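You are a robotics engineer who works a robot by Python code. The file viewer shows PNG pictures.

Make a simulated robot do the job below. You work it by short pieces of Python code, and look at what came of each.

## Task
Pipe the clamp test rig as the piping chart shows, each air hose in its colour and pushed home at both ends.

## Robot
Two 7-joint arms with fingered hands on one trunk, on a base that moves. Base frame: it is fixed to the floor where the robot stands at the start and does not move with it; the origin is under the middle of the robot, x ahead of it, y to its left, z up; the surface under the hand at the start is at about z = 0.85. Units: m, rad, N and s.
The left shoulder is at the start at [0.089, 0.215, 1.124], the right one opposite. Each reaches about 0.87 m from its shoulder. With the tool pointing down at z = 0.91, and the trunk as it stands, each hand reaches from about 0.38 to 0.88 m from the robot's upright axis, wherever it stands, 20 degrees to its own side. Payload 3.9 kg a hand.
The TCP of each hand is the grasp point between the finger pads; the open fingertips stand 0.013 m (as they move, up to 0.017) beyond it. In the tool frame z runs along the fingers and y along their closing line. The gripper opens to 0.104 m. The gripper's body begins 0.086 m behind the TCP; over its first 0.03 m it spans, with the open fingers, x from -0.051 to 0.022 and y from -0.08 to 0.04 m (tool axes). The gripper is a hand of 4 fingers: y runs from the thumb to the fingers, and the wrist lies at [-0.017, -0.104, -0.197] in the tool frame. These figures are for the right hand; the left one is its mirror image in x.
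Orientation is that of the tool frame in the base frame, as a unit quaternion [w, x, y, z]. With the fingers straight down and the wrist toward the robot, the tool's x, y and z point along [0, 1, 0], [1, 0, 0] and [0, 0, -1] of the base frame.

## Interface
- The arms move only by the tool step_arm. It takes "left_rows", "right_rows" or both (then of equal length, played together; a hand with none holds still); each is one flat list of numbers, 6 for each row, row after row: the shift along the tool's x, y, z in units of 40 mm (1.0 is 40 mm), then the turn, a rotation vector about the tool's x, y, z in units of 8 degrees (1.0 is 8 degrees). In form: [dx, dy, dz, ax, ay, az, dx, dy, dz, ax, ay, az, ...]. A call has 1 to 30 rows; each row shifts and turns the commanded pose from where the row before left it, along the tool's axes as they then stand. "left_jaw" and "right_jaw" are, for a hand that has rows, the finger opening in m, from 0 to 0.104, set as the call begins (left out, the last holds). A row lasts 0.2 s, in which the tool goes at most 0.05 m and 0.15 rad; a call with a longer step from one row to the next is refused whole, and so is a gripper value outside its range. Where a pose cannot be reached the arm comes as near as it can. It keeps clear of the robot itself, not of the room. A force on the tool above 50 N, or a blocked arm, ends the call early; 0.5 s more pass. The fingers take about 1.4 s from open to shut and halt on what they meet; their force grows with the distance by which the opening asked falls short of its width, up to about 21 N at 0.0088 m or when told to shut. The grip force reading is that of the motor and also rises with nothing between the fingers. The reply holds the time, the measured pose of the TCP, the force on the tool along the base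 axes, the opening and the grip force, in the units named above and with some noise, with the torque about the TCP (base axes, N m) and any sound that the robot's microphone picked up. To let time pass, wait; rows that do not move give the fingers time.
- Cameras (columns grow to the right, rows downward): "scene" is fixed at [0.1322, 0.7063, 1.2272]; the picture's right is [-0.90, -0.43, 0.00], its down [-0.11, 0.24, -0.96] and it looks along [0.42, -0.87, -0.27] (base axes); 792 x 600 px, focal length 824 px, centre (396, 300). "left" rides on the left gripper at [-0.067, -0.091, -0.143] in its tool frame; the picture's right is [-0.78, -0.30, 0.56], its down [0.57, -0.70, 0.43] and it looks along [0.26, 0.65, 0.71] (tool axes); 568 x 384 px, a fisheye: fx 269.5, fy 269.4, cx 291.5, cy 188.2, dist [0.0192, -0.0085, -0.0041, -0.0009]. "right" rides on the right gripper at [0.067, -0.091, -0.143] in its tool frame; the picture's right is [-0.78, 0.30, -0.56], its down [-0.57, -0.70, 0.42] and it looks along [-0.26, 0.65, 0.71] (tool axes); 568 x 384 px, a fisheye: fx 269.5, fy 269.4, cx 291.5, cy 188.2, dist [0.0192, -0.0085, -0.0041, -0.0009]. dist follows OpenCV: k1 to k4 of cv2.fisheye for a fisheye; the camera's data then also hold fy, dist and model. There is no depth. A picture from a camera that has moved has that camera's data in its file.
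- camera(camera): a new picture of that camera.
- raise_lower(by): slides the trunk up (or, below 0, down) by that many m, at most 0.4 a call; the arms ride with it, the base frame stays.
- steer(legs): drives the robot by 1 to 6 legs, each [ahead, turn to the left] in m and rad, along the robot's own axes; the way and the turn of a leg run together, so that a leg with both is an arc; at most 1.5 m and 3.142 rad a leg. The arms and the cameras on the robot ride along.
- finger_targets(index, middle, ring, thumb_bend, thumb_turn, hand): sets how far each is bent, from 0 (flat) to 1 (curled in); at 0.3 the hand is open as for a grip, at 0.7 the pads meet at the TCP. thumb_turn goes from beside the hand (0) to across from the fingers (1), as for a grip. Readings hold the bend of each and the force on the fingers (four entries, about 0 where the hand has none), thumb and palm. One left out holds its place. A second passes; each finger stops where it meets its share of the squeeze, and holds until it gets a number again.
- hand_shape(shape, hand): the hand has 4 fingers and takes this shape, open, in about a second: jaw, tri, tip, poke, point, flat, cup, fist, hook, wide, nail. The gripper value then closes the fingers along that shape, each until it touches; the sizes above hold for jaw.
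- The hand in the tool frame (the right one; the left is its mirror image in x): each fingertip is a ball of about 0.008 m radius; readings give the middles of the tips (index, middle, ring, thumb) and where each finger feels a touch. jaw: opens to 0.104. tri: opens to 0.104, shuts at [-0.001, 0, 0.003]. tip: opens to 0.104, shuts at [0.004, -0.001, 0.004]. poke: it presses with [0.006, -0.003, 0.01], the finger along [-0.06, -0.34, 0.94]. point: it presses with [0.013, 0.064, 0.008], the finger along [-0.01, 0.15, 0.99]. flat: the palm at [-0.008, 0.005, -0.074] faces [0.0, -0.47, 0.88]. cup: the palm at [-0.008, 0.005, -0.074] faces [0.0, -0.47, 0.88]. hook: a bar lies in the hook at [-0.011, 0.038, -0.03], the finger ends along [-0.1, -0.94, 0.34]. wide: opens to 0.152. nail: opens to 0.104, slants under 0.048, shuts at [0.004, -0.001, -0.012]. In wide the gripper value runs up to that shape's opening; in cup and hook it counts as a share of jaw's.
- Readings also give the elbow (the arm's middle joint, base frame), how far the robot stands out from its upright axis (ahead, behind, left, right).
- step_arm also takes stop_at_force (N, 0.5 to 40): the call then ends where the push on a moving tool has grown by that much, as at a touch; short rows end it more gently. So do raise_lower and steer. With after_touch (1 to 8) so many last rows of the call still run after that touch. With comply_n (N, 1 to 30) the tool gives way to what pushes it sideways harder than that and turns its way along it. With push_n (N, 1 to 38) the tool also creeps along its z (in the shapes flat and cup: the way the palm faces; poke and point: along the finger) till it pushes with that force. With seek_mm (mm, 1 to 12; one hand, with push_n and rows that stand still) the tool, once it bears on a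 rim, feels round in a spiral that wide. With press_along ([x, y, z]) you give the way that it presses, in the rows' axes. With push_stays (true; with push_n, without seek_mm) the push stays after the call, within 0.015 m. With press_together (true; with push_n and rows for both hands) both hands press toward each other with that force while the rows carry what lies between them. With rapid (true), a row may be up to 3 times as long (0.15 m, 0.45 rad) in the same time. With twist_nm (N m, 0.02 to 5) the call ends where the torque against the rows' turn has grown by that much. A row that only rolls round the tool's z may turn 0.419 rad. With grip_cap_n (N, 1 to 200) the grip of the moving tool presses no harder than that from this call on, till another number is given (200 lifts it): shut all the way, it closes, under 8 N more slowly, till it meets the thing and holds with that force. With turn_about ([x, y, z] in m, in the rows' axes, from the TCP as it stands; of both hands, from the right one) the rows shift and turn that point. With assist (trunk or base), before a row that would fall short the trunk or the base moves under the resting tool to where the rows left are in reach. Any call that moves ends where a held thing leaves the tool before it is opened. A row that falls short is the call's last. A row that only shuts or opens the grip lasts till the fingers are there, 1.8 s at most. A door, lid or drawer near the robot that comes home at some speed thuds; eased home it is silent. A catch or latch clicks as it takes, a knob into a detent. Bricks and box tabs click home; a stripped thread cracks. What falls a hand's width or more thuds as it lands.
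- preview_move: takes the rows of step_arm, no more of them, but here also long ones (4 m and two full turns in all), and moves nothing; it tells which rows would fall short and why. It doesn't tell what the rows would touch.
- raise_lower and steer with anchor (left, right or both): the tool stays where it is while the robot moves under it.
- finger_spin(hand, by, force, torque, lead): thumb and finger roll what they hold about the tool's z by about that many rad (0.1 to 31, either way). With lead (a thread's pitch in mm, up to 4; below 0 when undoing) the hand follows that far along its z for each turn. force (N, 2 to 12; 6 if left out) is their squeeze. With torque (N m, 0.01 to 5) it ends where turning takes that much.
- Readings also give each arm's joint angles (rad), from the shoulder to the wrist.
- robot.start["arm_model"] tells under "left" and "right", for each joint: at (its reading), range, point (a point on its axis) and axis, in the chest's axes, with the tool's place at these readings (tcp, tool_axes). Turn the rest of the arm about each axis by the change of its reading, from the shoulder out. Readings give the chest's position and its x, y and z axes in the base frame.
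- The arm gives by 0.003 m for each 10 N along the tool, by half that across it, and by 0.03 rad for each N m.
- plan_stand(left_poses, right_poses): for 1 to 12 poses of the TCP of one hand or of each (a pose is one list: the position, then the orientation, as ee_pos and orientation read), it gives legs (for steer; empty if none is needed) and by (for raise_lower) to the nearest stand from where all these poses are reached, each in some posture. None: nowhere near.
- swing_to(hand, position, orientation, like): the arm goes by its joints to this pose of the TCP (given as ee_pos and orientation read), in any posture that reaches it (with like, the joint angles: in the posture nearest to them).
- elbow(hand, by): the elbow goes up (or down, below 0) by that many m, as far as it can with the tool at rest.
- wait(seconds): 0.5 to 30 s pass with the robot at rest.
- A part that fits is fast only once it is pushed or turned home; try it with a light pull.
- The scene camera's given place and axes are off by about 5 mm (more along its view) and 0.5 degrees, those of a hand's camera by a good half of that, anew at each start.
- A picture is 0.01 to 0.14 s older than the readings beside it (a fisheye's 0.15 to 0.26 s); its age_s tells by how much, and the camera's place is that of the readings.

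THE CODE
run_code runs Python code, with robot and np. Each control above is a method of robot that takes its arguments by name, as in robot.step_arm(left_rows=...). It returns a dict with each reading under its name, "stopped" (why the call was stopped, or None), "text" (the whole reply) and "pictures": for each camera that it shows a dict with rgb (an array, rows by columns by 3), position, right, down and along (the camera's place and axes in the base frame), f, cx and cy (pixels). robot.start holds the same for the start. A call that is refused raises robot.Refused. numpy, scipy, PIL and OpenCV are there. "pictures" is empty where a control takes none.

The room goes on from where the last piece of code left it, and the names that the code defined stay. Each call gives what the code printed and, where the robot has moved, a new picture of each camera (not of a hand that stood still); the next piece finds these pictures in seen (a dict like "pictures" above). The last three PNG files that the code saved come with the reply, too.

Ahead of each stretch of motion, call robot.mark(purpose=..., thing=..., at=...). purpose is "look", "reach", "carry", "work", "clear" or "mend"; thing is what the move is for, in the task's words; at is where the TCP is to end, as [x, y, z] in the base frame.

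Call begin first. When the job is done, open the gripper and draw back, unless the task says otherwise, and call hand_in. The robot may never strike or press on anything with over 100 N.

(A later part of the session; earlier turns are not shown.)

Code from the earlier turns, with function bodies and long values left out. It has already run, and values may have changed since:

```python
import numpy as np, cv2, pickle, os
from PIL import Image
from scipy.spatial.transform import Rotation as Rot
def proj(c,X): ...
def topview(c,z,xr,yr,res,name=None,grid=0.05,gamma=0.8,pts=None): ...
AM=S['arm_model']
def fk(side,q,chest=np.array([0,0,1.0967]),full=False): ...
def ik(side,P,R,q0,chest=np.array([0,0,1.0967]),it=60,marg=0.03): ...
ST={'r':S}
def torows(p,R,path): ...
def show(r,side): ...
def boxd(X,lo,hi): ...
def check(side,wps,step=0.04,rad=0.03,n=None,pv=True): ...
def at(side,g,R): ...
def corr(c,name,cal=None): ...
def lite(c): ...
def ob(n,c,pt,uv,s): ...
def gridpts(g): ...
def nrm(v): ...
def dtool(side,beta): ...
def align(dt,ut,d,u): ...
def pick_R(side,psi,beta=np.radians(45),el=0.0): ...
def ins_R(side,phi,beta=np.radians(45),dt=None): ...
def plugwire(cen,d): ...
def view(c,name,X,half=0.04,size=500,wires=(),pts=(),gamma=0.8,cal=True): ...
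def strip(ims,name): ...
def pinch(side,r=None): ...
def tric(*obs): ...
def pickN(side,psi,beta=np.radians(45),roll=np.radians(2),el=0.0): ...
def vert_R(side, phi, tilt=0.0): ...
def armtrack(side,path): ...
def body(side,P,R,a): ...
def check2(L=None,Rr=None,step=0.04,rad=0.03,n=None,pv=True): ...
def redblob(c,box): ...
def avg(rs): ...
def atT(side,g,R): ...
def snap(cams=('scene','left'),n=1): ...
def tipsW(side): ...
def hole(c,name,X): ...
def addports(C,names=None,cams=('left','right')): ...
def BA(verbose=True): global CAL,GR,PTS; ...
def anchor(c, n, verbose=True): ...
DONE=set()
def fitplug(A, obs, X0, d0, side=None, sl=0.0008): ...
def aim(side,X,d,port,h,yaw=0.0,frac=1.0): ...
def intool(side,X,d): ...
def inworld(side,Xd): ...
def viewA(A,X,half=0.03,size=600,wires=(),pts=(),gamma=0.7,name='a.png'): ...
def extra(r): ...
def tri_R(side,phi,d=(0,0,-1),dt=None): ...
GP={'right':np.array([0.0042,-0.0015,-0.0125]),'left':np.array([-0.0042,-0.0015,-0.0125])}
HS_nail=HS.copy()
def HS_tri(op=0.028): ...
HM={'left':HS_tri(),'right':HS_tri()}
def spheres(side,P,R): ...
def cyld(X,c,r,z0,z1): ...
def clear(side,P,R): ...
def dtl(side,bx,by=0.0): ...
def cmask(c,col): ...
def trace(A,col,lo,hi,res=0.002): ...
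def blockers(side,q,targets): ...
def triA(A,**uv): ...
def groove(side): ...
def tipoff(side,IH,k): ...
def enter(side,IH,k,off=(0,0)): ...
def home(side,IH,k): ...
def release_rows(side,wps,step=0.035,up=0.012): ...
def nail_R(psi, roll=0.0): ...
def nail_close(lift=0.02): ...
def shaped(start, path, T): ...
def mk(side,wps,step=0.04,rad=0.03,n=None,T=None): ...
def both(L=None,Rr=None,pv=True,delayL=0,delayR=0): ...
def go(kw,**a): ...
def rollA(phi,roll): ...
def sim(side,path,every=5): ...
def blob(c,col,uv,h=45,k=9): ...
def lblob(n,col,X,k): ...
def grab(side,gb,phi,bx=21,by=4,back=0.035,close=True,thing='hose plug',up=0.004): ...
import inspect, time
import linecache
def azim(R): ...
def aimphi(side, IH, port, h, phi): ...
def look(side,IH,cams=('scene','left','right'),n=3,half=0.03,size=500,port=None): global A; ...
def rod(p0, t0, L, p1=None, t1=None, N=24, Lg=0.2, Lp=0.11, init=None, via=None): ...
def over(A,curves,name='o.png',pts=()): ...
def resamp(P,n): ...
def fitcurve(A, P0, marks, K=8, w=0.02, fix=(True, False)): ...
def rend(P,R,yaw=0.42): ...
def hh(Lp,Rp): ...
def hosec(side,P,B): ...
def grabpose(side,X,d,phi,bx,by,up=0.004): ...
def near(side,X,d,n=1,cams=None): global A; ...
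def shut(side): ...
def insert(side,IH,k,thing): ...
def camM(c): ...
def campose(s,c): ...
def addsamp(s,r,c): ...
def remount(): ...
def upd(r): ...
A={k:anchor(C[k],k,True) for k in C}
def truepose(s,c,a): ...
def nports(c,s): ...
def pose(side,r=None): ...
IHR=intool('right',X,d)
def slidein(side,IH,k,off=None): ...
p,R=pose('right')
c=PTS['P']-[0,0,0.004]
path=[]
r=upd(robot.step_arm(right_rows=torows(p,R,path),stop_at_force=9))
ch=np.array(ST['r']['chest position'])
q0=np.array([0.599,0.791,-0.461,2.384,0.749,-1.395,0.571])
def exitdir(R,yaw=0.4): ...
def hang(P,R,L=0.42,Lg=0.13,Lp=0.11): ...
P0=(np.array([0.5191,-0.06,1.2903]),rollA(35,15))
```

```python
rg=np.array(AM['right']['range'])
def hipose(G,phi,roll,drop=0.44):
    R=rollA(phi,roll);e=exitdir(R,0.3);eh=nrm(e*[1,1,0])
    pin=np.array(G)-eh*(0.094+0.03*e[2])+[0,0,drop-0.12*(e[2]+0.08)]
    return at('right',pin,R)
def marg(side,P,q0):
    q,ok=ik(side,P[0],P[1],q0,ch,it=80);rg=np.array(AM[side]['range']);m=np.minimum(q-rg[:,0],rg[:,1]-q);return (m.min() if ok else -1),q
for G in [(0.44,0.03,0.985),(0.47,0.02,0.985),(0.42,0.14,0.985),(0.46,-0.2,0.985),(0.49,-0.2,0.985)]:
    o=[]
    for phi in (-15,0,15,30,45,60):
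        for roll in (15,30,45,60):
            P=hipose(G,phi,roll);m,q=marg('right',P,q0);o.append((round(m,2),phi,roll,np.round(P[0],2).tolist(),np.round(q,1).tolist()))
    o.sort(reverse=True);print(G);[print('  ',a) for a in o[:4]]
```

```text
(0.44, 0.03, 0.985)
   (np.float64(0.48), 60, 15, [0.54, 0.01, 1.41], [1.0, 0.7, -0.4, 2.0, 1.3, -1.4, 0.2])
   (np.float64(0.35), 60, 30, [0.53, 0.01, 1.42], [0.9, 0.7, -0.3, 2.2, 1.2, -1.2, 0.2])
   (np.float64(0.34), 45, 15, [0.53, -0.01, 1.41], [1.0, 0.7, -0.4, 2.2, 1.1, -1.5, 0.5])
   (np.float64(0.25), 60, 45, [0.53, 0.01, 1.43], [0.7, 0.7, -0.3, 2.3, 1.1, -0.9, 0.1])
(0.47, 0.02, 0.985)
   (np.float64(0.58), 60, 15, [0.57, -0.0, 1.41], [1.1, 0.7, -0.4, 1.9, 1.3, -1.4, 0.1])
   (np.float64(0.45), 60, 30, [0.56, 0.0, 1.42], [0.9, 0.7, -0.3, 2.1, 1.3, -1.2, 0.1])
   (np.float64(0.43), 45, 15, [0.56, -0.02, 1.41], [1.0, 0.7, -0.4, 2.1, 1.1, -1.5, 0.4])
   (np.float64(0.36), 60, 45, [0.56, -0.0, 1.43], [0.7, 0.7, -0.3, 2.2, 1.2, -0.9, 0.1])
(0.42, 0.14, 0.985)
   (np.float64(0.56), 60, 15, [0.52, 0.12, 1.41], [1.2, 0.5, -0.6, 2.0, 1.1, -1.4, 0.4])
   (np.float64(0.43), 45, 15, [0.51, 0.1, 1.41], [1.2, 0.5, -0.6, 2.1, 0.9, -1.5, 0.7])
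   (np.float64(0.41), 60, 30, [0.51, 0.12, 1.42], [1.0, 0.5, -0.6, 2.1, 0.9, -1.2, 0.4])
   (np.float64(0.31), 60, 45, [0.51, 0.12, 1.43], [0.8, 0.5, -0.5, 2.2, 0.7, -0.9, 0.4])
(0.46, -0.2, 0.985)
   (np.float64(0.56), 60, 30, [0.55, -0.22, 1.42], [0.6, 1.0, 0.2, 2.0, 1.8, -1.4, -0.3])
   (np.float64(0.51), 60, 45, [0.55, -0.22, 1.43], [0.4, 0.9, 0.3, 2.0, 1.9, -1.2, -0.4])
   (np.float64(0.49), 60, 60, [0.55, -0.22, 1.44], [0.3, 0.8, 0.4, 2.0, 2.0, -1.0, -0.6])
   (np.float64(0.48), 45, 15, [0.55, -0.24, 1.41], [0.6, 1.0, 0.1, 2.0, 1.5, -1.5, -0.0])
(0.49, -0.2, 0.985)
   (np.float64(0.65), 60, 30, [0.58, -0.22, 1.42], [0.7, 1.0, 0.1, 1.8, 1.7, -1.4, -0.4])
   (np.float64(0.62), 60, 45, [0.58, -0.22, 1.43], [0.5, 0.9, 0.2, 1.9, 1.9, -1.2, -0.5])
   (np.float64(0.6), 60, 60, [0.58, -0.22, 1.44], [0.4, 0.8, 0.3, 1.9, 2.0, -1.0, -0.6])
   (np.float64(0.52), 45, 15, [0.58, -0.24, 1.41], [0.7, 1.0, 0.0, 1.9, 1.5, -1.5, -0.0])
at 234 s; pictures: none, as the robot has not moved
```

```python
def leave(side,wps,jaw=0.026,step=0.042,other=None,dl=0,first=(0.012,0.022),rad=0.03):
    # let go of a seated plug (the push comes off first) and go on through wps
    HM[side]=HS_tri(jaw);p,R=pose(side);ring=nrm(R[:,0]*[1,1,0])*(1 if side=='left' else -1)
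    up=0.00058*max(0,ST['r'][side+'_force'][2])
    m=mk(side,[(p+first[0]*ring+[0,0,first[1]],R)]+list(wps),step=step,rad=rad)
    kw=both(m,other,delayL=2,delayR=2+dl) if side=='left' else both(other,m,delayL=2+dl,delayR=2)
    u=R.T@[0,0,up]/0.04;kw[side+'_rows'][0:3]=[float(v) for v in u*0.7];kw[side+'_rows'][6:9]=[float(v) for v in u*0.3]
    return kw
g=np.array([0.3535,-0.353,0.857]);Rn=nail_R(np.radians(182));SKIP={'P'}
hov=at('right',g+[0,0.0185,0.05],Rn);p,R=pose('right')
kw=leave('right',[(p+[0.0,-0.06,0.055],R),((0.42,-0.24,0.985),vert_R('right',np.radians(-50))),hov])
robot.mark(purpose='reach',thing='first blue hose, near plug',at=[float(v) for v in hov[0]])
r=go(kw,right_jaw=0.026)
r=upd(robot.hand_shape(shape='nail',hand='right'));HM['right']=HS_nail
def table(g,n=2,xr=0.07,res=0.00025,pts=None):
    global A
    C=snap(('right',),n);A={'right':anchor(C['right'],'right',True)}
    topview(A['right'],0.857,(g[0]-xr,g[0]+xr),(g[1]-0.08,g[1]+0.08),res,'a.png',grid=0.01,pts=pts,gamma=0.7)
table(g,pts=[g]);print(r['right_joint angles'],r['right_elbow'])
```

```text
rows 23 hand-hand (0.156, 0, 0, 22)
  right {'blocks': (0.011, 0, 12)} q [-0.24  0.25 -0.36  1.78 -0.39 -1.83  2.11] elbow [ 0.02 -0.28  1.12]
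right t 239.4  [ 0.3479 -0.3357  0.8977] F [0.1, -0.4, 0.4] ff [0.0, 0.0, 0.1, 0.0, 0.1] 
[-0.241, 0.267, -0.368, 1.798, -0.377, -1.862, 2.11] [0.0239, -0.2858, 1.1222]
at 240 s; pictures: scene, right, left, a.png
```

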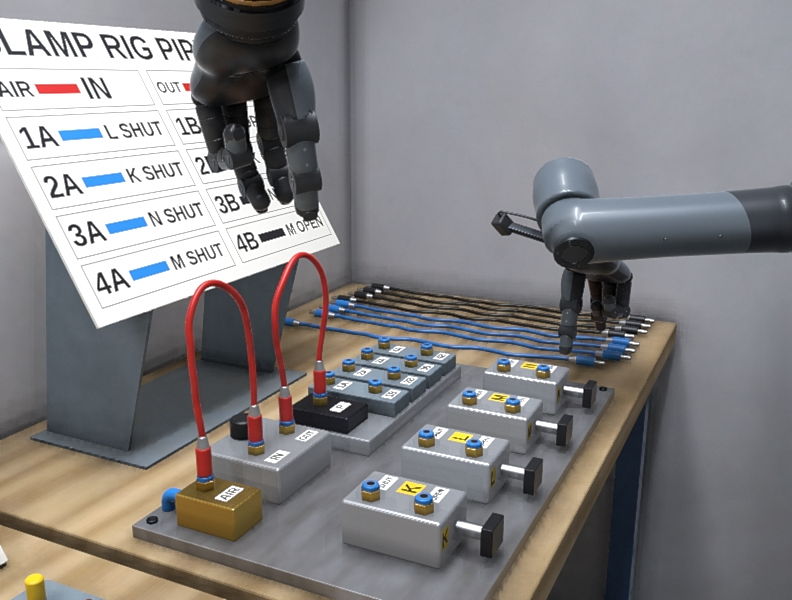

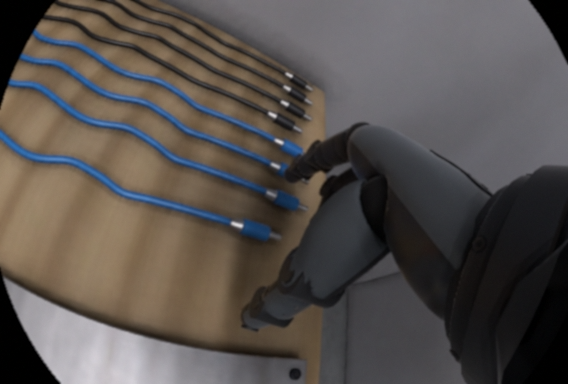

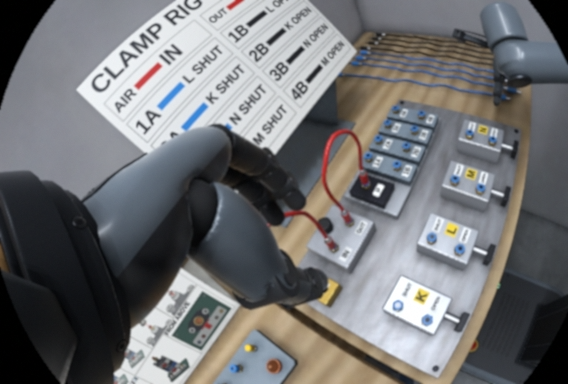

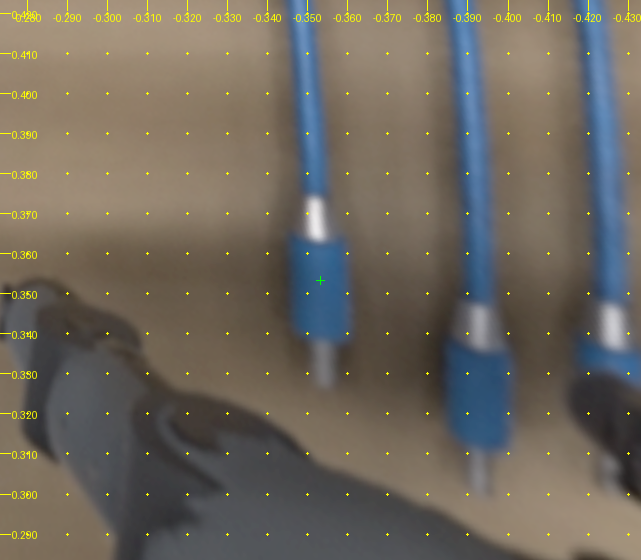

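```python
ITN=np.array([0.0099,0.033,-0.0095])
def land(g,psi,gap=0.0155,thing='hose plug'):
    Rn=nail_R(psi);u=np.array([-np.sin(psi),np.cos(psi),0.]) # from thumb to index
    w=Rn@(ITN-GP['right']);c=np.array(g)+u*(gap-w@u);c[2]=0.8615-w[2];ST['pick']=(c,u,Rn)
    P=at('right',c,Rn);p,R=pose('right')
    robot.mark(purpose='reach',thing=thing,at=[float(v) for v in P[0]])
    z=p[2]-P[0][2]
    path=[((p+P[0]+[0,0,z*0.9])/2,Rn)]+[(P[0]+[0,0,z*f],Rn) for f in (0.8,0.62,0.42,0.22,0.08,0)]
    r=upd(robot.step_arm(right_rows=torows(p,R,path),right_jaw=0.052));print('land',r['stopped'],np.round(pinch('right'),4),r['right_force'],r['right_finger forces'])
def draw(sh=0.004):
    c,u,Rn=ST['pick'];p,R=pose('right');v=-u*sh
    path=[(p+v*f-[0,0,z],R) for f,z in ((0.3,0.0005),(0.7,0.001),(1,0.002),(1,0.003),(1,0.0055),(1,0.008),(1,0.0105))]
    r=upd(robot.step_arm(right_rows=torows(p,R,path),right_jaw=0.018,stop_at_force=2.5));print('draw',r['stopped'] and r['stopped'][:18],r['right_opening'],np.round(pinch('right'),4),r['right_force'])
g=np.array([0.3525,-0.3532,0.857])
land(g,np.radians(182),thing='first blue hose, near plug')
C=snap(('right','scene'),1);A={k:anchor(C[k],k,False) for k in C};viewA(A,g,0.05,450,name='b.png')
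draw(0.003)
table(g,pts=tipsW('right')[[0,3]],xr=0.05)
```

```text
land None [[ 0.3511 -0.3691  0.8602]
 [ 0.3588 -0.3036  0.8617]] [0.0, 1.0, -0.6] [0.1, 0.0, 0.0, 0.1, 0.0, 0.0]
right box 216 138 scale 3.125
scene box 550 324 scale 6.25
draw stopped in row 7 ( 0.0194 [[ 0.3533 -0.3497  0.8576]
 [ 0.3534 -0.3141  0.8587]] [-1.1, 0.0, 3.6]
at 244 s; pictures: scene, right, b.png, a.png
```

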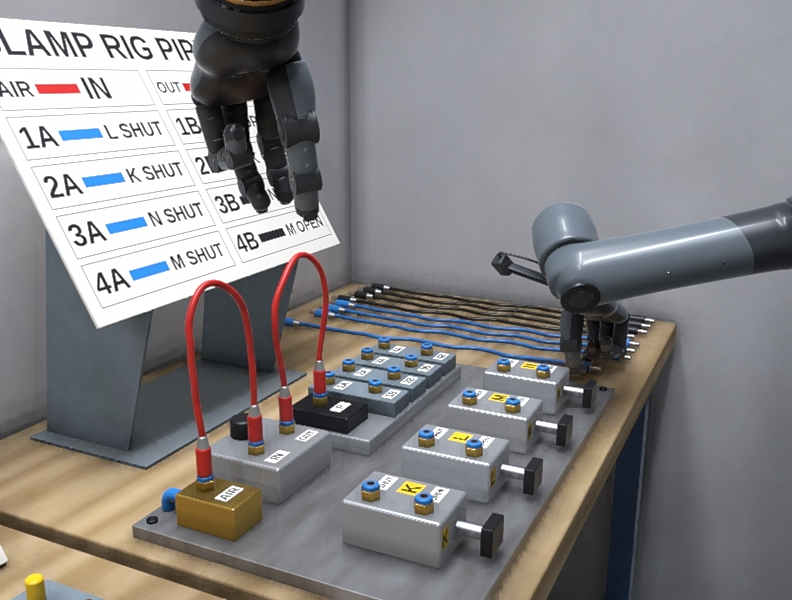

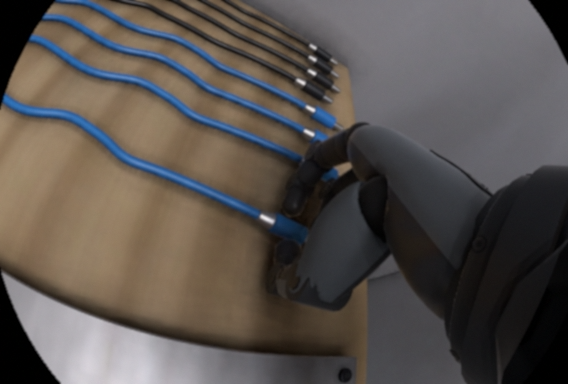

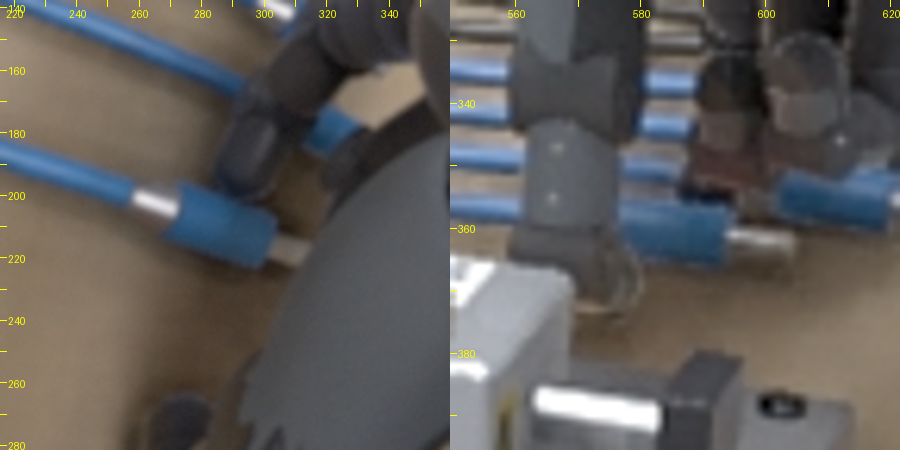

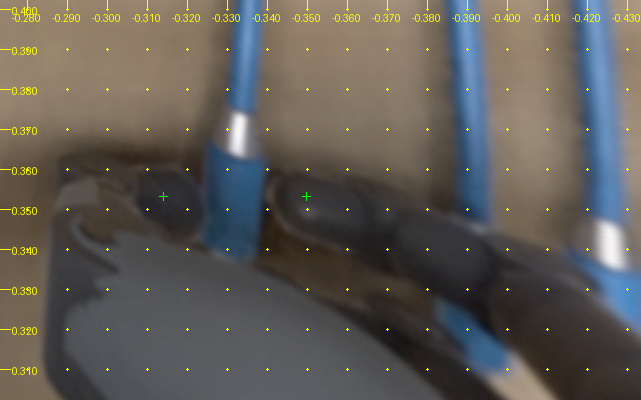

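```python
r=nail_close()
def hangpt(P,R,drop=0.44):
    e=exitdir(R,0.3);eh=nrm(e*[1,1,0]);return P+R@GP['right']+eh*(0.094+0.03*e[2])-[0,0,drop-0.12*(e[2]+0.08)]
G=np.array([0.445,0.02,0.99]);PH=hipose(G,52,15);y0=-0.345
W=[((0.42,y0+0.01,0.98),rollA(-80,0)),((0.56,y0,1.12),rollA(-15,0)),((0.67,y0-0.03,1.27),rollA(35,10)),((0.655,y0-0.01,1.42),rollA(50,15)),PH]
R_=mk('right',W,step=0.047,rad=0.06,T=6)
sim('right',R_);print(np.round([hangpt(*a) for a in R_[12:]],3))
```

```text
shut [1.9, 0.1, 0.0, 0.0, 1.9, 0.0] [0.0, -0.2, 2.3] [[ 0.3537 -0.3447  0.8571]
 [ 0.3531 -0.3169  0.8582]]
lift None [4.0, 0.0, 0.0, 0.0, 4.2, 0.1] 0.0082 [0.0079, 0.0089, -0.0123] [0.0009, -0.0145, -0.0125]
  n 35 margin 0.21 row 4 joint 6 end q [ 1.03  0.76 -0.38  2.11  1.23 -1.45  0.36] elbow [ 0.33 -0.37  1.34]
[[ 0.551 -0.247  0.674]
 [ 0.555 -0.247  0.693]
 [ 0.558 -0.25   0.713]
 [ 0.562 -0.256  0.734]
 [ 0.566 -0.263  0.756]
 [ 0.57  -0.273  0.779]
 [ 0.574 -0.284  0.805]
 [ 0.576 -0.294  0.834]
 [ 0.576 -0.302  0.867]
 [ 0.573 -0.304  0.9  ]
 [ 0.567 -0.296  0.93 ]
 [ 0.557 -0.278  0.956]
 [ 0.544 -0.252  0.975]
 [ 0.53  -0.218  0.986]
 [ 0.515 -0.177  0.991]
 [ 0.5   -0.135  0.991]
 [ 0.485 -0.093  0.991]
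 [ 0.472 -0.057  0.991]
 [ 0.462 -0.028  0.99 ]
 [ 0.454 -0.005  0.99 ]
 [ 0.449  0.01   0.99 ]
 [ 0.446  0.017  0.99 ]
 [ 0.445  0.02   0.99 ]]
at 247 s; pictures: scene, right
```

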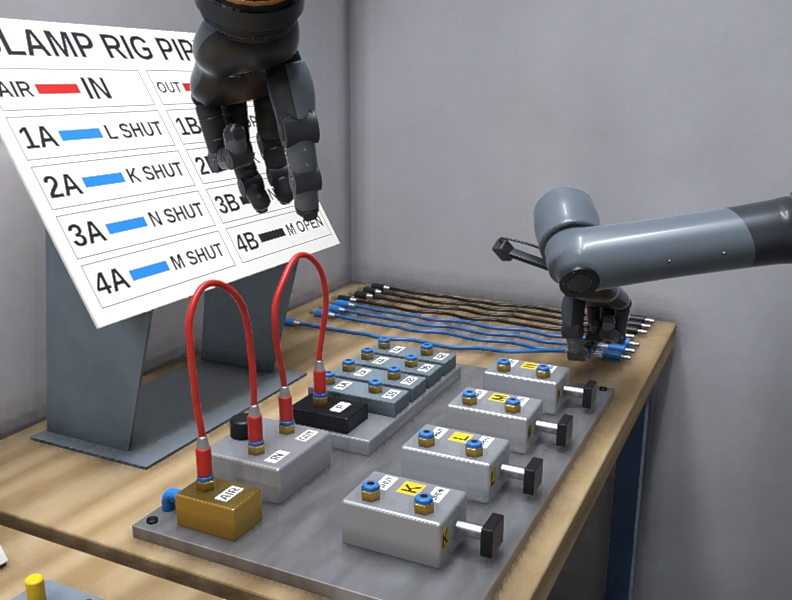

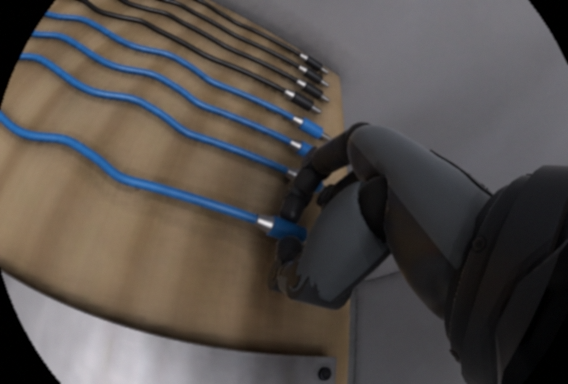

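```python
robot.mark(purpose='carry',thing='first blue hose',at=[float(v) for v in PH[0]])
R_=mk('right',[((0.42,-0.335,0.98),rollA(-80,0)),((0.55,-0.355,1.12),rollA(-20,0)),((0.68,-0.385,1.29),rollA(35,10))],step=0.047,rad=0.06)
r=go(both(None,R_),right_jaw=0.0,grip_cap_n=8)
im0=Image.fromarray(robot.camera(camera='scene')['pictures']['scene']['rgb']);im0.save('b.png')
assert r['right_finger forces'][0]>3
R_=mk('right',[((0.66,-0.37,1.42),rollA(50,15)),PH],step=0.04,rad=0.06,T=6)
HM['left']=HS_tri(0.035);SKIP=set()
Pg,Rg,ring=grabpose('left',G,np.array([0,0,-1.]),-25,21,4)
L_=mk('left',[(Pg+[0.0,0.11,0.07],Rg),(Pg+0.07*nrm(ring*[1,1,0])+[0,0,0.01],Rg)],step=0.025)
r=go(both(L_,R_,delayL=4),left_jaw=0.035)
def track(col,X,n=8,cam='scene',k=7):
    o=[]
    for i in range(n):
        c=robot.camera(camera=cam)['pictures'][cam];o.append(blob(c,col,proj(corr(c,cam),X)[0],40,k))
    print([None if a is None else tuple(float(v) for v in a) for a in o])
track('blue',G+[0,0,0.01])
```

```text
rows 20 hand-hand (0.362, 2, 1, 20)
  right {} q [ 0.74  0.96 -0.06  1.4   1.34 -1.38 -0.42] elbow [ 0.26 -0.43  1.32]
right t 251.0  [ 0.6803 -0.3839  1.2903] F [0.1, 0.3, -0.3] ff [6.9, 0.1, 0.0, 0.1, 6.9] 
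rows 20 hand-hand (0.297, 19, 20, 0)
  left {} q [ 0.53  1.15 -1.22  2.09  0.47 -0.47  1.11] elbow [0.2  0.47 1.29]
  right {} q [ 1.02  0.73 -0.36  2.11  1.22 -1.48  0.36] elbow [ 0.33 -0.36  1.33]
left t 257.2  [0.4736 0.0826 1.0079] F [0.0, -0.2, -0.4] ff [0.0, 0.0, 0.0, 0.1, 0.0] 
right t 257.2  [ 0.5361 -0.0143  1.4166] F [1.0, -1.1, -1.6] ff [7.3, 0.1, 0.1, 0.1, 7.5] 
[(397.9, 332.1), (395.2, 335.6), (394.9, 331.6), (396.8, 330.6), (396.8, 332.7), (396.0, 332.7), (396.0, 332.2), (396.0, 332.2)]
at 259 s; pictures: scene, right, left, b.png
```

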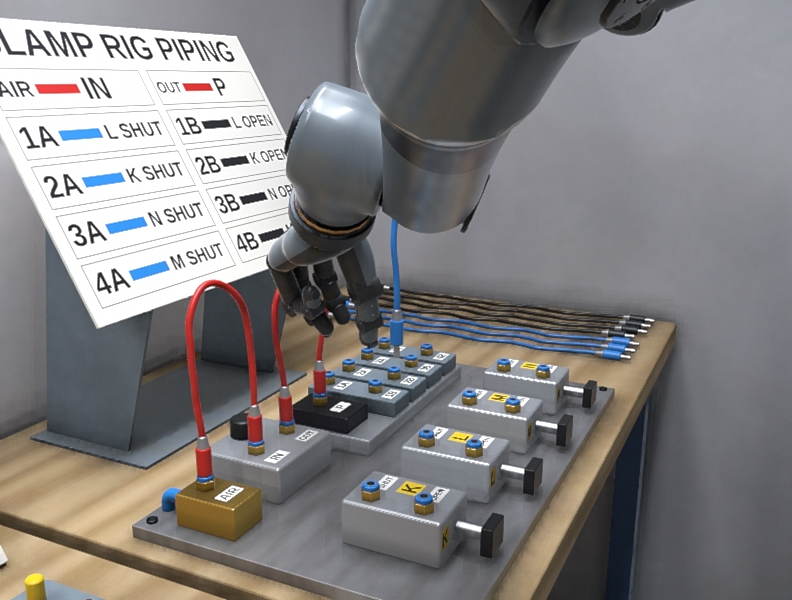

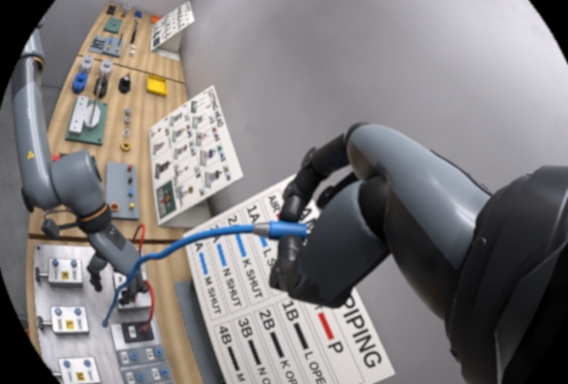

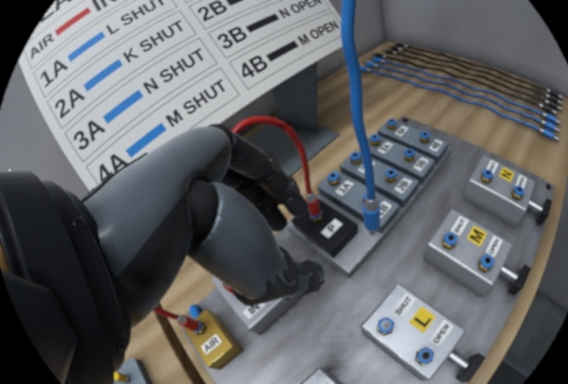

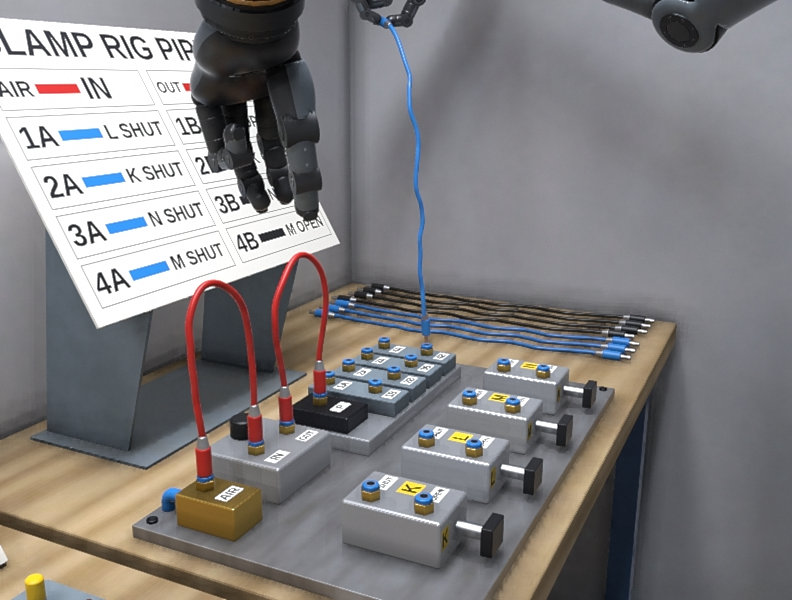

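```python
def watch(X,n=4,cams=('left','scene'),half=0.03,size=300,dt=0.5):
    rows=[]
    for i in range(n):
        upd(robot.wait(seconds=dt))
        rows.append([view(robot.camera(camera=k)['pictures'][k],k,X,half,size,plugwire(X,[0,0,-1]),gamma=.7) for k in cams])
    W=Image.new('RGB',(size*n,size*len(cams)))
    for i,rw in enumerate(rows):
        for j,im in enumerate(rw): W.paste(im,(i*size,j*size))
    W.save('b.png')
C=snap(('scene','left'),1);A={k:anchor(C[k],k,False) for k in C}
X=triA(A,scene=(396,332),left=(372,218))
upd(robot.wait(seconds=2))
watch(X,5)
```

```text
tri [0.4529 0.029  0.9899] [array([0.7, 0.2]), array([-0.9, -0.3])]
left box 330 178 scale 3.846
scene box 365 301 scale 4.839
left box 330 178 scale 3.846
scene box 365 301 scale 4.839
left box 330 178 scale 3.846
scene box 365 301 scale 4.839
left box 330 178 scale 3.846
scene box 365 301 scale 4.839
left box 330 178 scale 3.846
scene box 365 301 scale 4.839
at 264 s; pictures: scene, b.png
```

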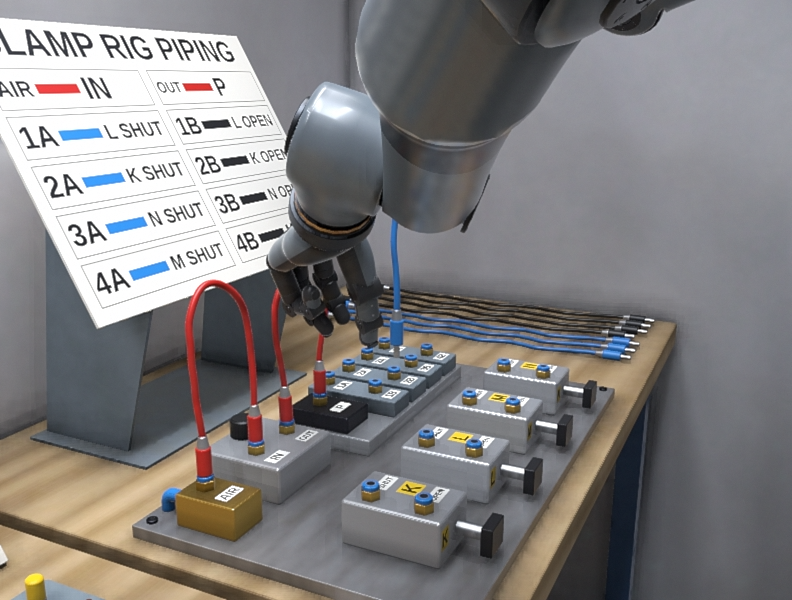

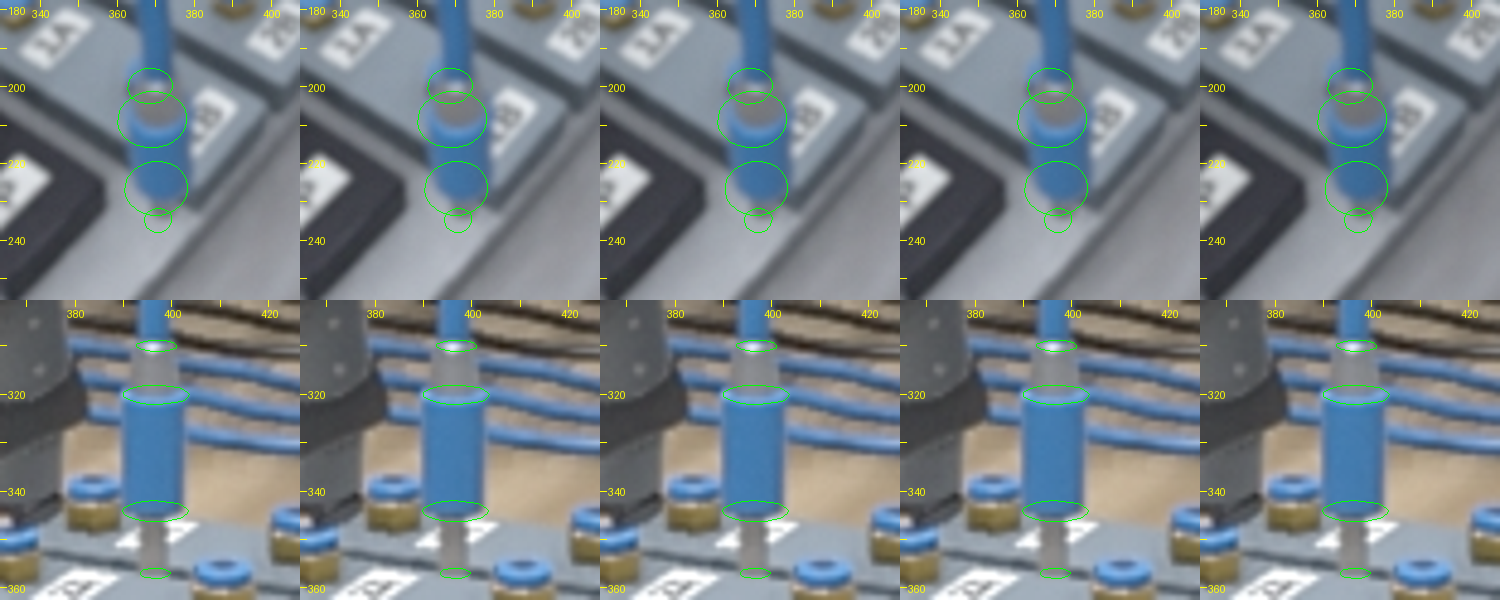

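```python
C=snap(('scene','left'),2);A={k:anchor(C[k],k,False) for k in C}
X,d=fitplug(A,[('scene','tip',(396.2,357),.5),('scene','front',(396.2,344.2),.5),('scene','rear',(396.1,320.3),.5),('left','rear',(370.3,208),.7),('left','front',(371,224.7),.8)],X,[0,0,-1])
def take(side,X,d,phi,bx,by,thing,back=0.035,step=0.025,jaw=0.033,via=()):
    P,Rg,ring=grabpose(side,X,d,phi,bx,by);HM[side]=HS_tri(jaw)
    if d[2]<-0.97: ring=nrm(ring*[1,1,0])
    m=mk(side,list(via)+[(P+back*ring+[0,0,0.003],Rg),(P,Rg)],step=step,rad=0.015)
    robot.mark(purpose='reach',thing=thing,at=[float(v) for v in P])
    go(both(*((m,None) if side=='left' else (None,m))),**{side+'_jaw':jaw});print('off',np.round((pose(side)[0]-P)*1000,1))
    C=snap((side,'scene'),1);return [view(anchor(C[k],k,False),k,X,0.035,380,plugwire(X,d),tipsW(side)[[0,1,3]],gamma=.7,cal=False) for k in C]
ims=take('left',X,np.array([0,0,-1.]),-25,21,4,'first blue hose, hanging plug')
print(shut('left'));strip(ims,'b.png')
IHL=(np.array([0.002,0.003,0.007]),nrm([0.12,-0.2,0.97]))
X,d=look('left',IHL,cams=('scene','left'))
```

```text
res [-0.2 -0.2 -0.1 -0.   0.2  0.2 -0.3 -0.2  0.5  0.3  0.   0. ]
centre [0.4538 0.0282 0.9893] dir [ 0.01  -0.028 -1.   ] tip [0.4541 0.0276 0.9643]
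rows 5 hand-hand (0.284, 4, 20, 0)
  left {} q [ 0.45  0.98 -1.19  2.09  0.32 -0.61  1.16] elbow [0.19 0.44 1.25]
left t 265.3  [0.4544 0.0275 0.9971] F [0.2, -1.0, -0.1] ff [0.0, 0.1, 0.0, 0.0, 0.1] 
off [ 2.  -1.  -0.5]
left box 246 196 scale 3.8
scene box 360 296 scale 5.278
t 267.3 grip [0.1, 17.8, 0.0, 0.0, 19.2, 0.0] [[-0.0074, -0.0021, 0.0017], [0.012, 0.0092, 0.0047], [0.03, -0.0072, -0.0587], [-0.0012, -0.009, 0.0016]]
False
scene {'tip': (np.float64(401.3), np.float64(354.2)), 'front': (np.float64(397.8), np.float64(342.1)), 'rear': (np.float64(391.1), np.float64(319.3)), 'top': (np.float64(388.3), np.float64(309.7))}
left {'tip': (np.float64(312.1), np.float64(256.6)), 'front': (np.float64(303.9), np.float64(248.7)), 'rear': (np.float64(286.7), np.float64(231.9)), 'top': (np.float64(278.6), np.float64(223.9))}
scene box 364 304 scale 8.065
left box 258 203 scale 6.098
at 270 s; pictures: scene, left, b.png, a.png
```

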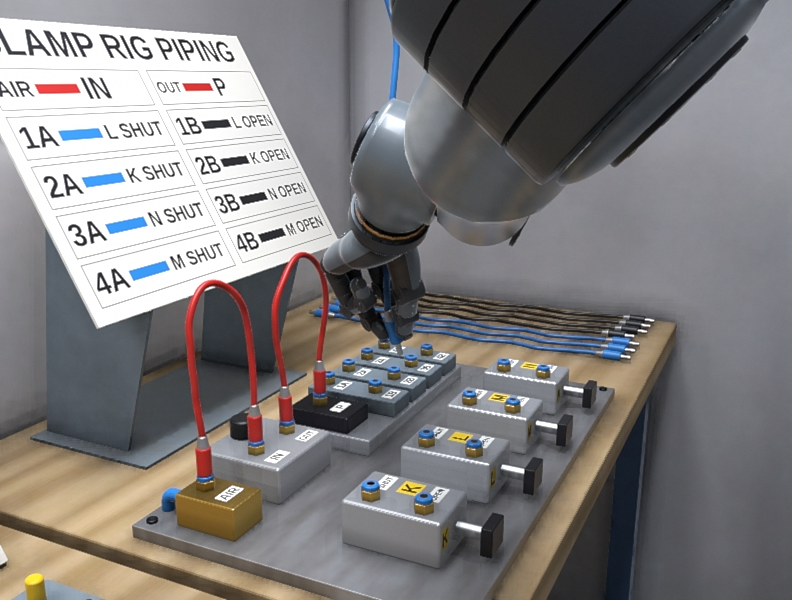

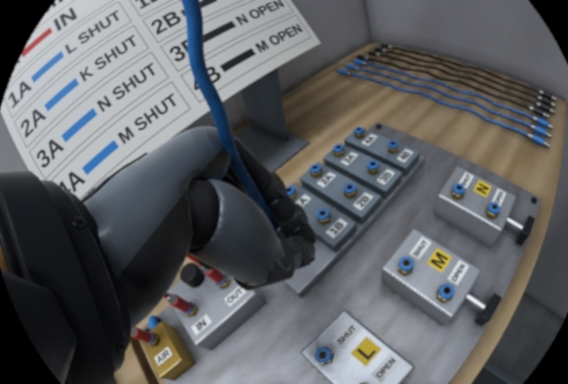

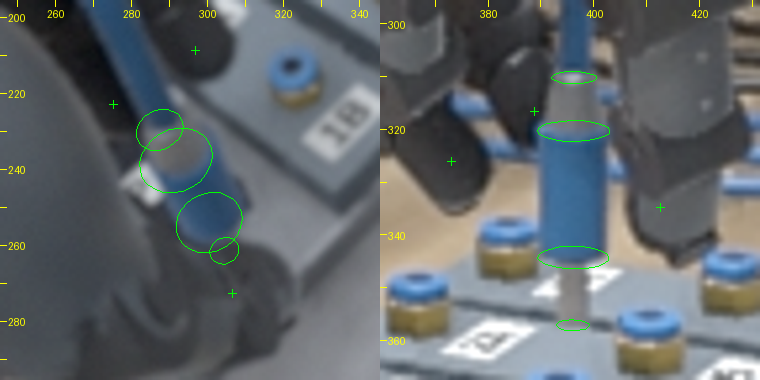

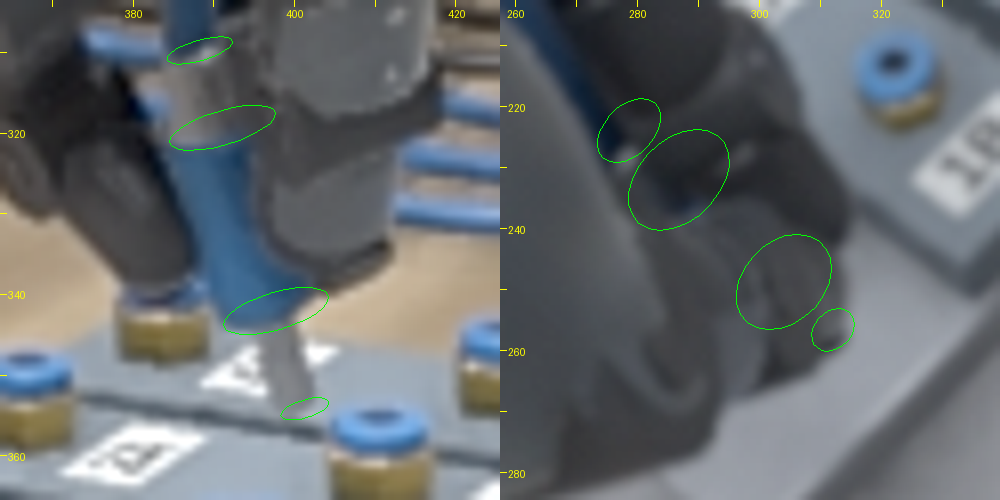

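```python
TG0={'left':np.array([-0.0005,0.004,0.0035]),'right':np.array([0.0005,0.004,0.0035])}
X=np.array([0.4538,0.0282,0.9893])
P,Rg,ring=grabpose('left',X,np.array([0,0,-1.]),-25,21,4);print((P-pose('left')[0])*1000)
robot.mark(purpose='mend',thing='first blue hose, hanging plug',at=[float(v) for v in P])
p,R=pose('left')
r=upd(robot.step_arm(left_rows=torows(p,R,[(p,R),(p,R),((p+P)/2,Rg),(P,Rg)]),left_jaw=0.027))
upd(robot.wait(seconds=2));print((pose('left')[0]-P)*1000)
watch(X,3)
```

```text
[-3.3176  3.8292 -0.7144]
[-0.2257 -0.2918  0.2938]
left box 253 199 scale 3.571
scene box 365 301 scale 4.839
left box 253 199 scale 3.571
scene box 365 301 scale 4.839
left box 253 199 scale 3.571
scene box 365 301 scale 4.839
at 276 s; pictures: scene, left, b.png
```

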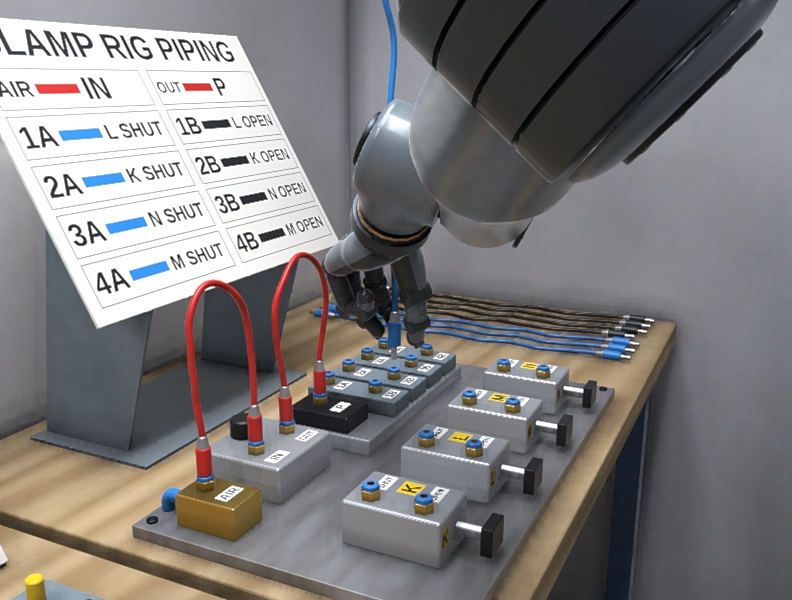

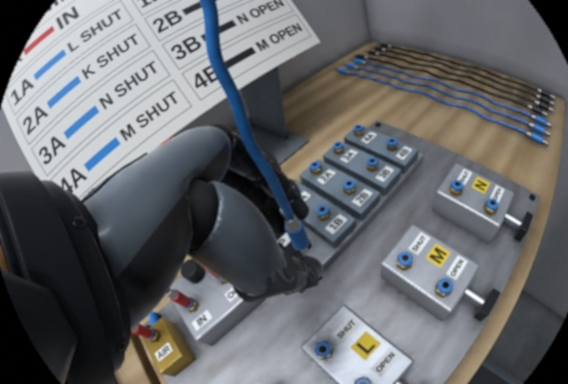

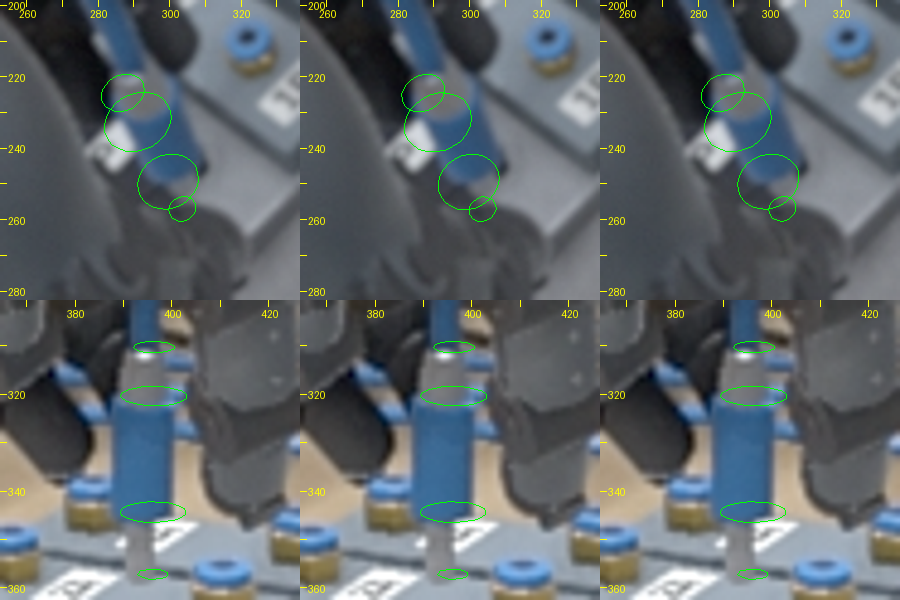

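```python
C=snap(('scene','left'),2);A={k:anchor(C[k],k,False) for k in C}
X,d=fitplug(A,[('scene','tip',(393.7,358),.5),('scene','front',(394,345.5),.5),('scene','rear',(394.3,322),.5),('scene','top',(394.4,312),.5),('left','rear',(294.5,228.8),.7),('left','front',(302.5,244),.8)],X,[0,0,-1])
c,dd=intool('left',X,d);at4=c+dd*(0.004-c[2])/dd[2];print(np.round(c*1000,1),np.round(at4*1000,1),ST['r']['left_fingertips'])
if -0.0035<at4[0]<0.001:
    print(shut('left'))
    X,d=look('left',IHL,cams=('scene','left'))
```

```text
res [ 0.6  0.4  0.5  0.3  0.8  0.4  1.   0.6 -1.9 -1.2 -1.3 -0.9  0.1  0. ]
centre [0.4571 0.0251 0.9863] dir [ 0.033 -0.036 -0.999] tip [0.4579 0.0242 0.9614]
[ 1.2  7.9 10.9] [-1.3  8.1  4. ] [[-0.0085, 0.0219, 0.0039], [0.0112, 0.0218, 0.0046], [0.0307, -0.0066, -0.0549], [0.0, -0.0227, 0.0029]]
t 278.0 grip [6.9, 7.3, 0.1, 0.0, 14.2, 0.1] [[-0.0074, 0.01, 0.0038], [0.0112, 0.0089, 0.0047], [0.0293, -0.0073, -0.0562], [-0.0007, -0.0111, 0.0019]]
True
scene {'tip': (np.float64(403.1), np.float64(356.2)), 'front': (np.float64(399.5), np.float64(344.0)), 'rear': (np.float64(392.8), np.float64(321.1)), 'top': (np.float64(390.0), np.float64(311.5))}
left {'tip': (np.float64(312.1), np.float64(256.5)), 'front': (np.float64(304.0), np.float64(248.7)), 'rear': (np.float64(286.8), np.float64(231.8)), 'top': (np.float64(278.7), np.float64(223.9))}
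scene box 366 306 scale 8.065
left box 258 203 scale 6.098
at 278 s; pictures: scene, left, a.png
```

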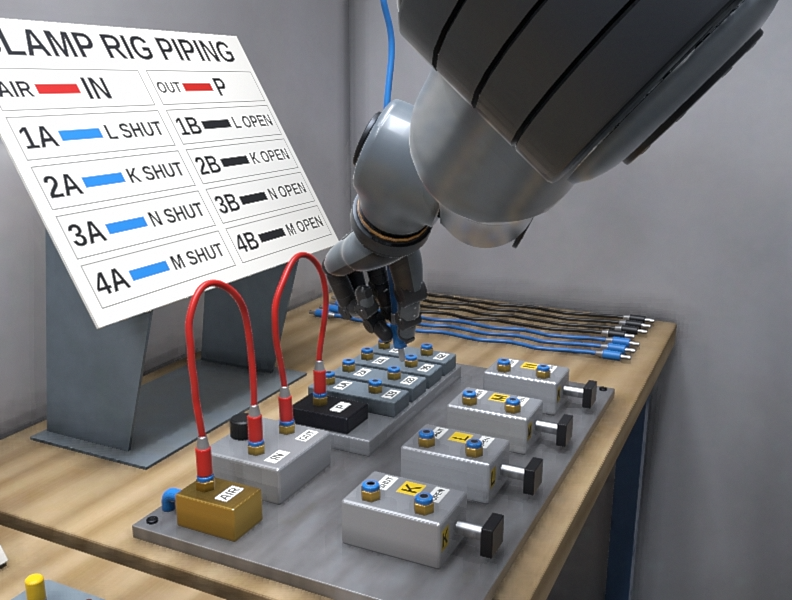

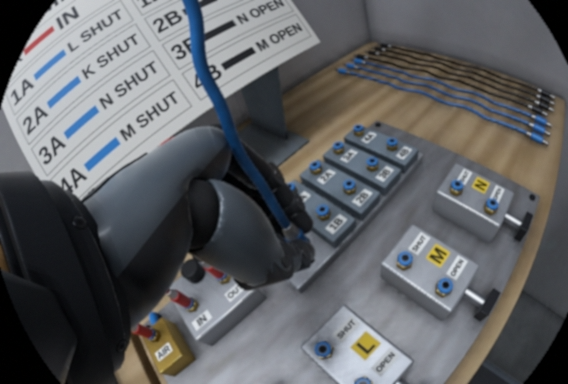

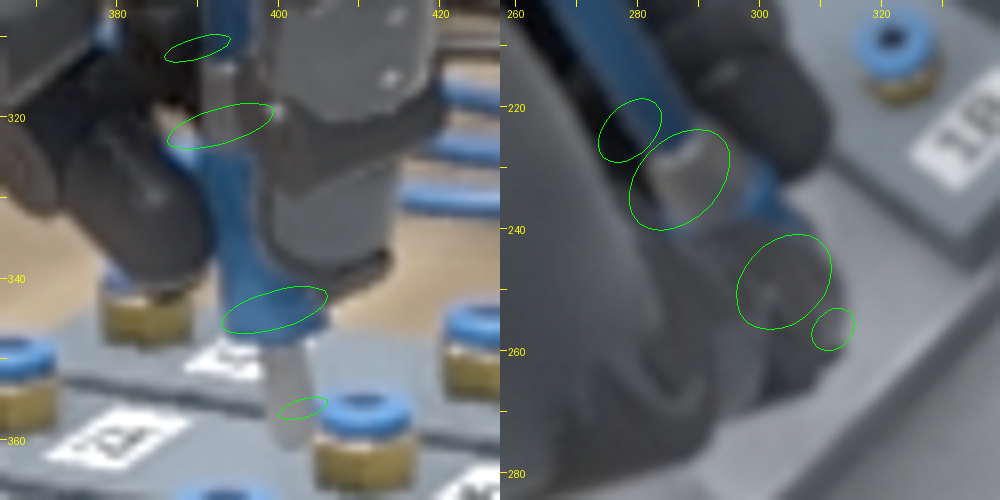

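```python
X,d=fitplug(A,[('scene','tip',(401.7,359.8),.5),('scene','front',(399.8,347),.5),('scene','rear',(395.8,323.5),.8),('scene','top',(393.8,313.7),.6),('left','top',(286.3,226),.8),('left','rear',(293.5,233.5),1)],X,d,side='left',sl=0.0008)
IHL=intool('left',X,d)
SKIP={'LS'}
for phi in (-45,-30,-15,0):
    print(phi,{k:v for k,v in clear('left',*aimphi('left',IHL,PTS['LS'],-0.014,phi)).items() if v[0]<0.03})
top=PTS['LS']+[0,0,0.033]
for pin,phi in (((0.47,-0.21,1.16),-10),((0.48,-0.20,1.2),0),((0.50,-0.19,1.16),10)):
    PR=at('right',pin,rollA(phi,0));cv=rod(top,[0,0,1],0.42,*rend(*PR),Lg=0.13);print(pin,phi,marg('right',PR,q0)[0]);print(np.round(cv[::3],3).tolist())
```

```text
res [ 0.2  0.4 -0.   0.5  0.3 -0.2  1.1 -0.7 -0.7 -0.  -1.8  1.  -0.5  2.3 -0.   0.1 -0.3]
in tool: centre [2.1 1.2 9.5] dir [ 0.25  -0.174  0.952]
centre [0.4515 0.0292 0.9869] dir [-0.147 -0.05  -0.988] tip [0.4478 0.028  0.9623]
-45 {'blocks': (0.02, 12), 'ports': (0.025, 12)}
-30 {'blocks': (0.02, 12), 'ports': (0.022, 12)}
-15 {'blocks': (0.02, 12), 'ports': (0.021, 13)}
0 {'blocks': (0.02, 12), 'ports': (0.019, 13)}
(0.47, -0.21, 1.16) -10 0.07368118795620449
[[0.403, 0.071, 0.947], [0.402, 0.073, 1.0], [0.402, 0.07, 1.052], [0.406, 0.052, 1.101], [0.414, 0.015, 1.137], [0.426, -0.032, 1.156], [0.438, -0.083, 1.162], [0.451, -0.134, 1.161], [0.464, -0.185, 1.16]]
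(0.48, -0.2, 1.2) 0 0.060202534407884034
[[0.403, 0.071, 0.947], [0.401, 0.07, 1.0], [0.398, 0.062, 1.052], [0.397, 0.042, 1.1], [0.402, 0.008, 1.139], [0.413, -0.034, 1.168], [0.429, -0.081, 1.187], [0.448, -0.128, 1.197], [0.469, -0.176, 1.2]]
(0.5, -0.19, 1.16) 10 0.1712066076121017
[[0.403, 0.071, 0.947], [0.398, 0.072, 1.0], [0.388, 0.067, 1.051], [0.381, 0.046, 1.098], [0.385, 0.009, 1.134], [0.401, -0.037, 1.154], [0.426, -0.082, 1.161], [0.455, -0.126, 1.161], [0.485, -0.168, 1.16]]
at 278 s; pictures: none, as the robot has not moved
```

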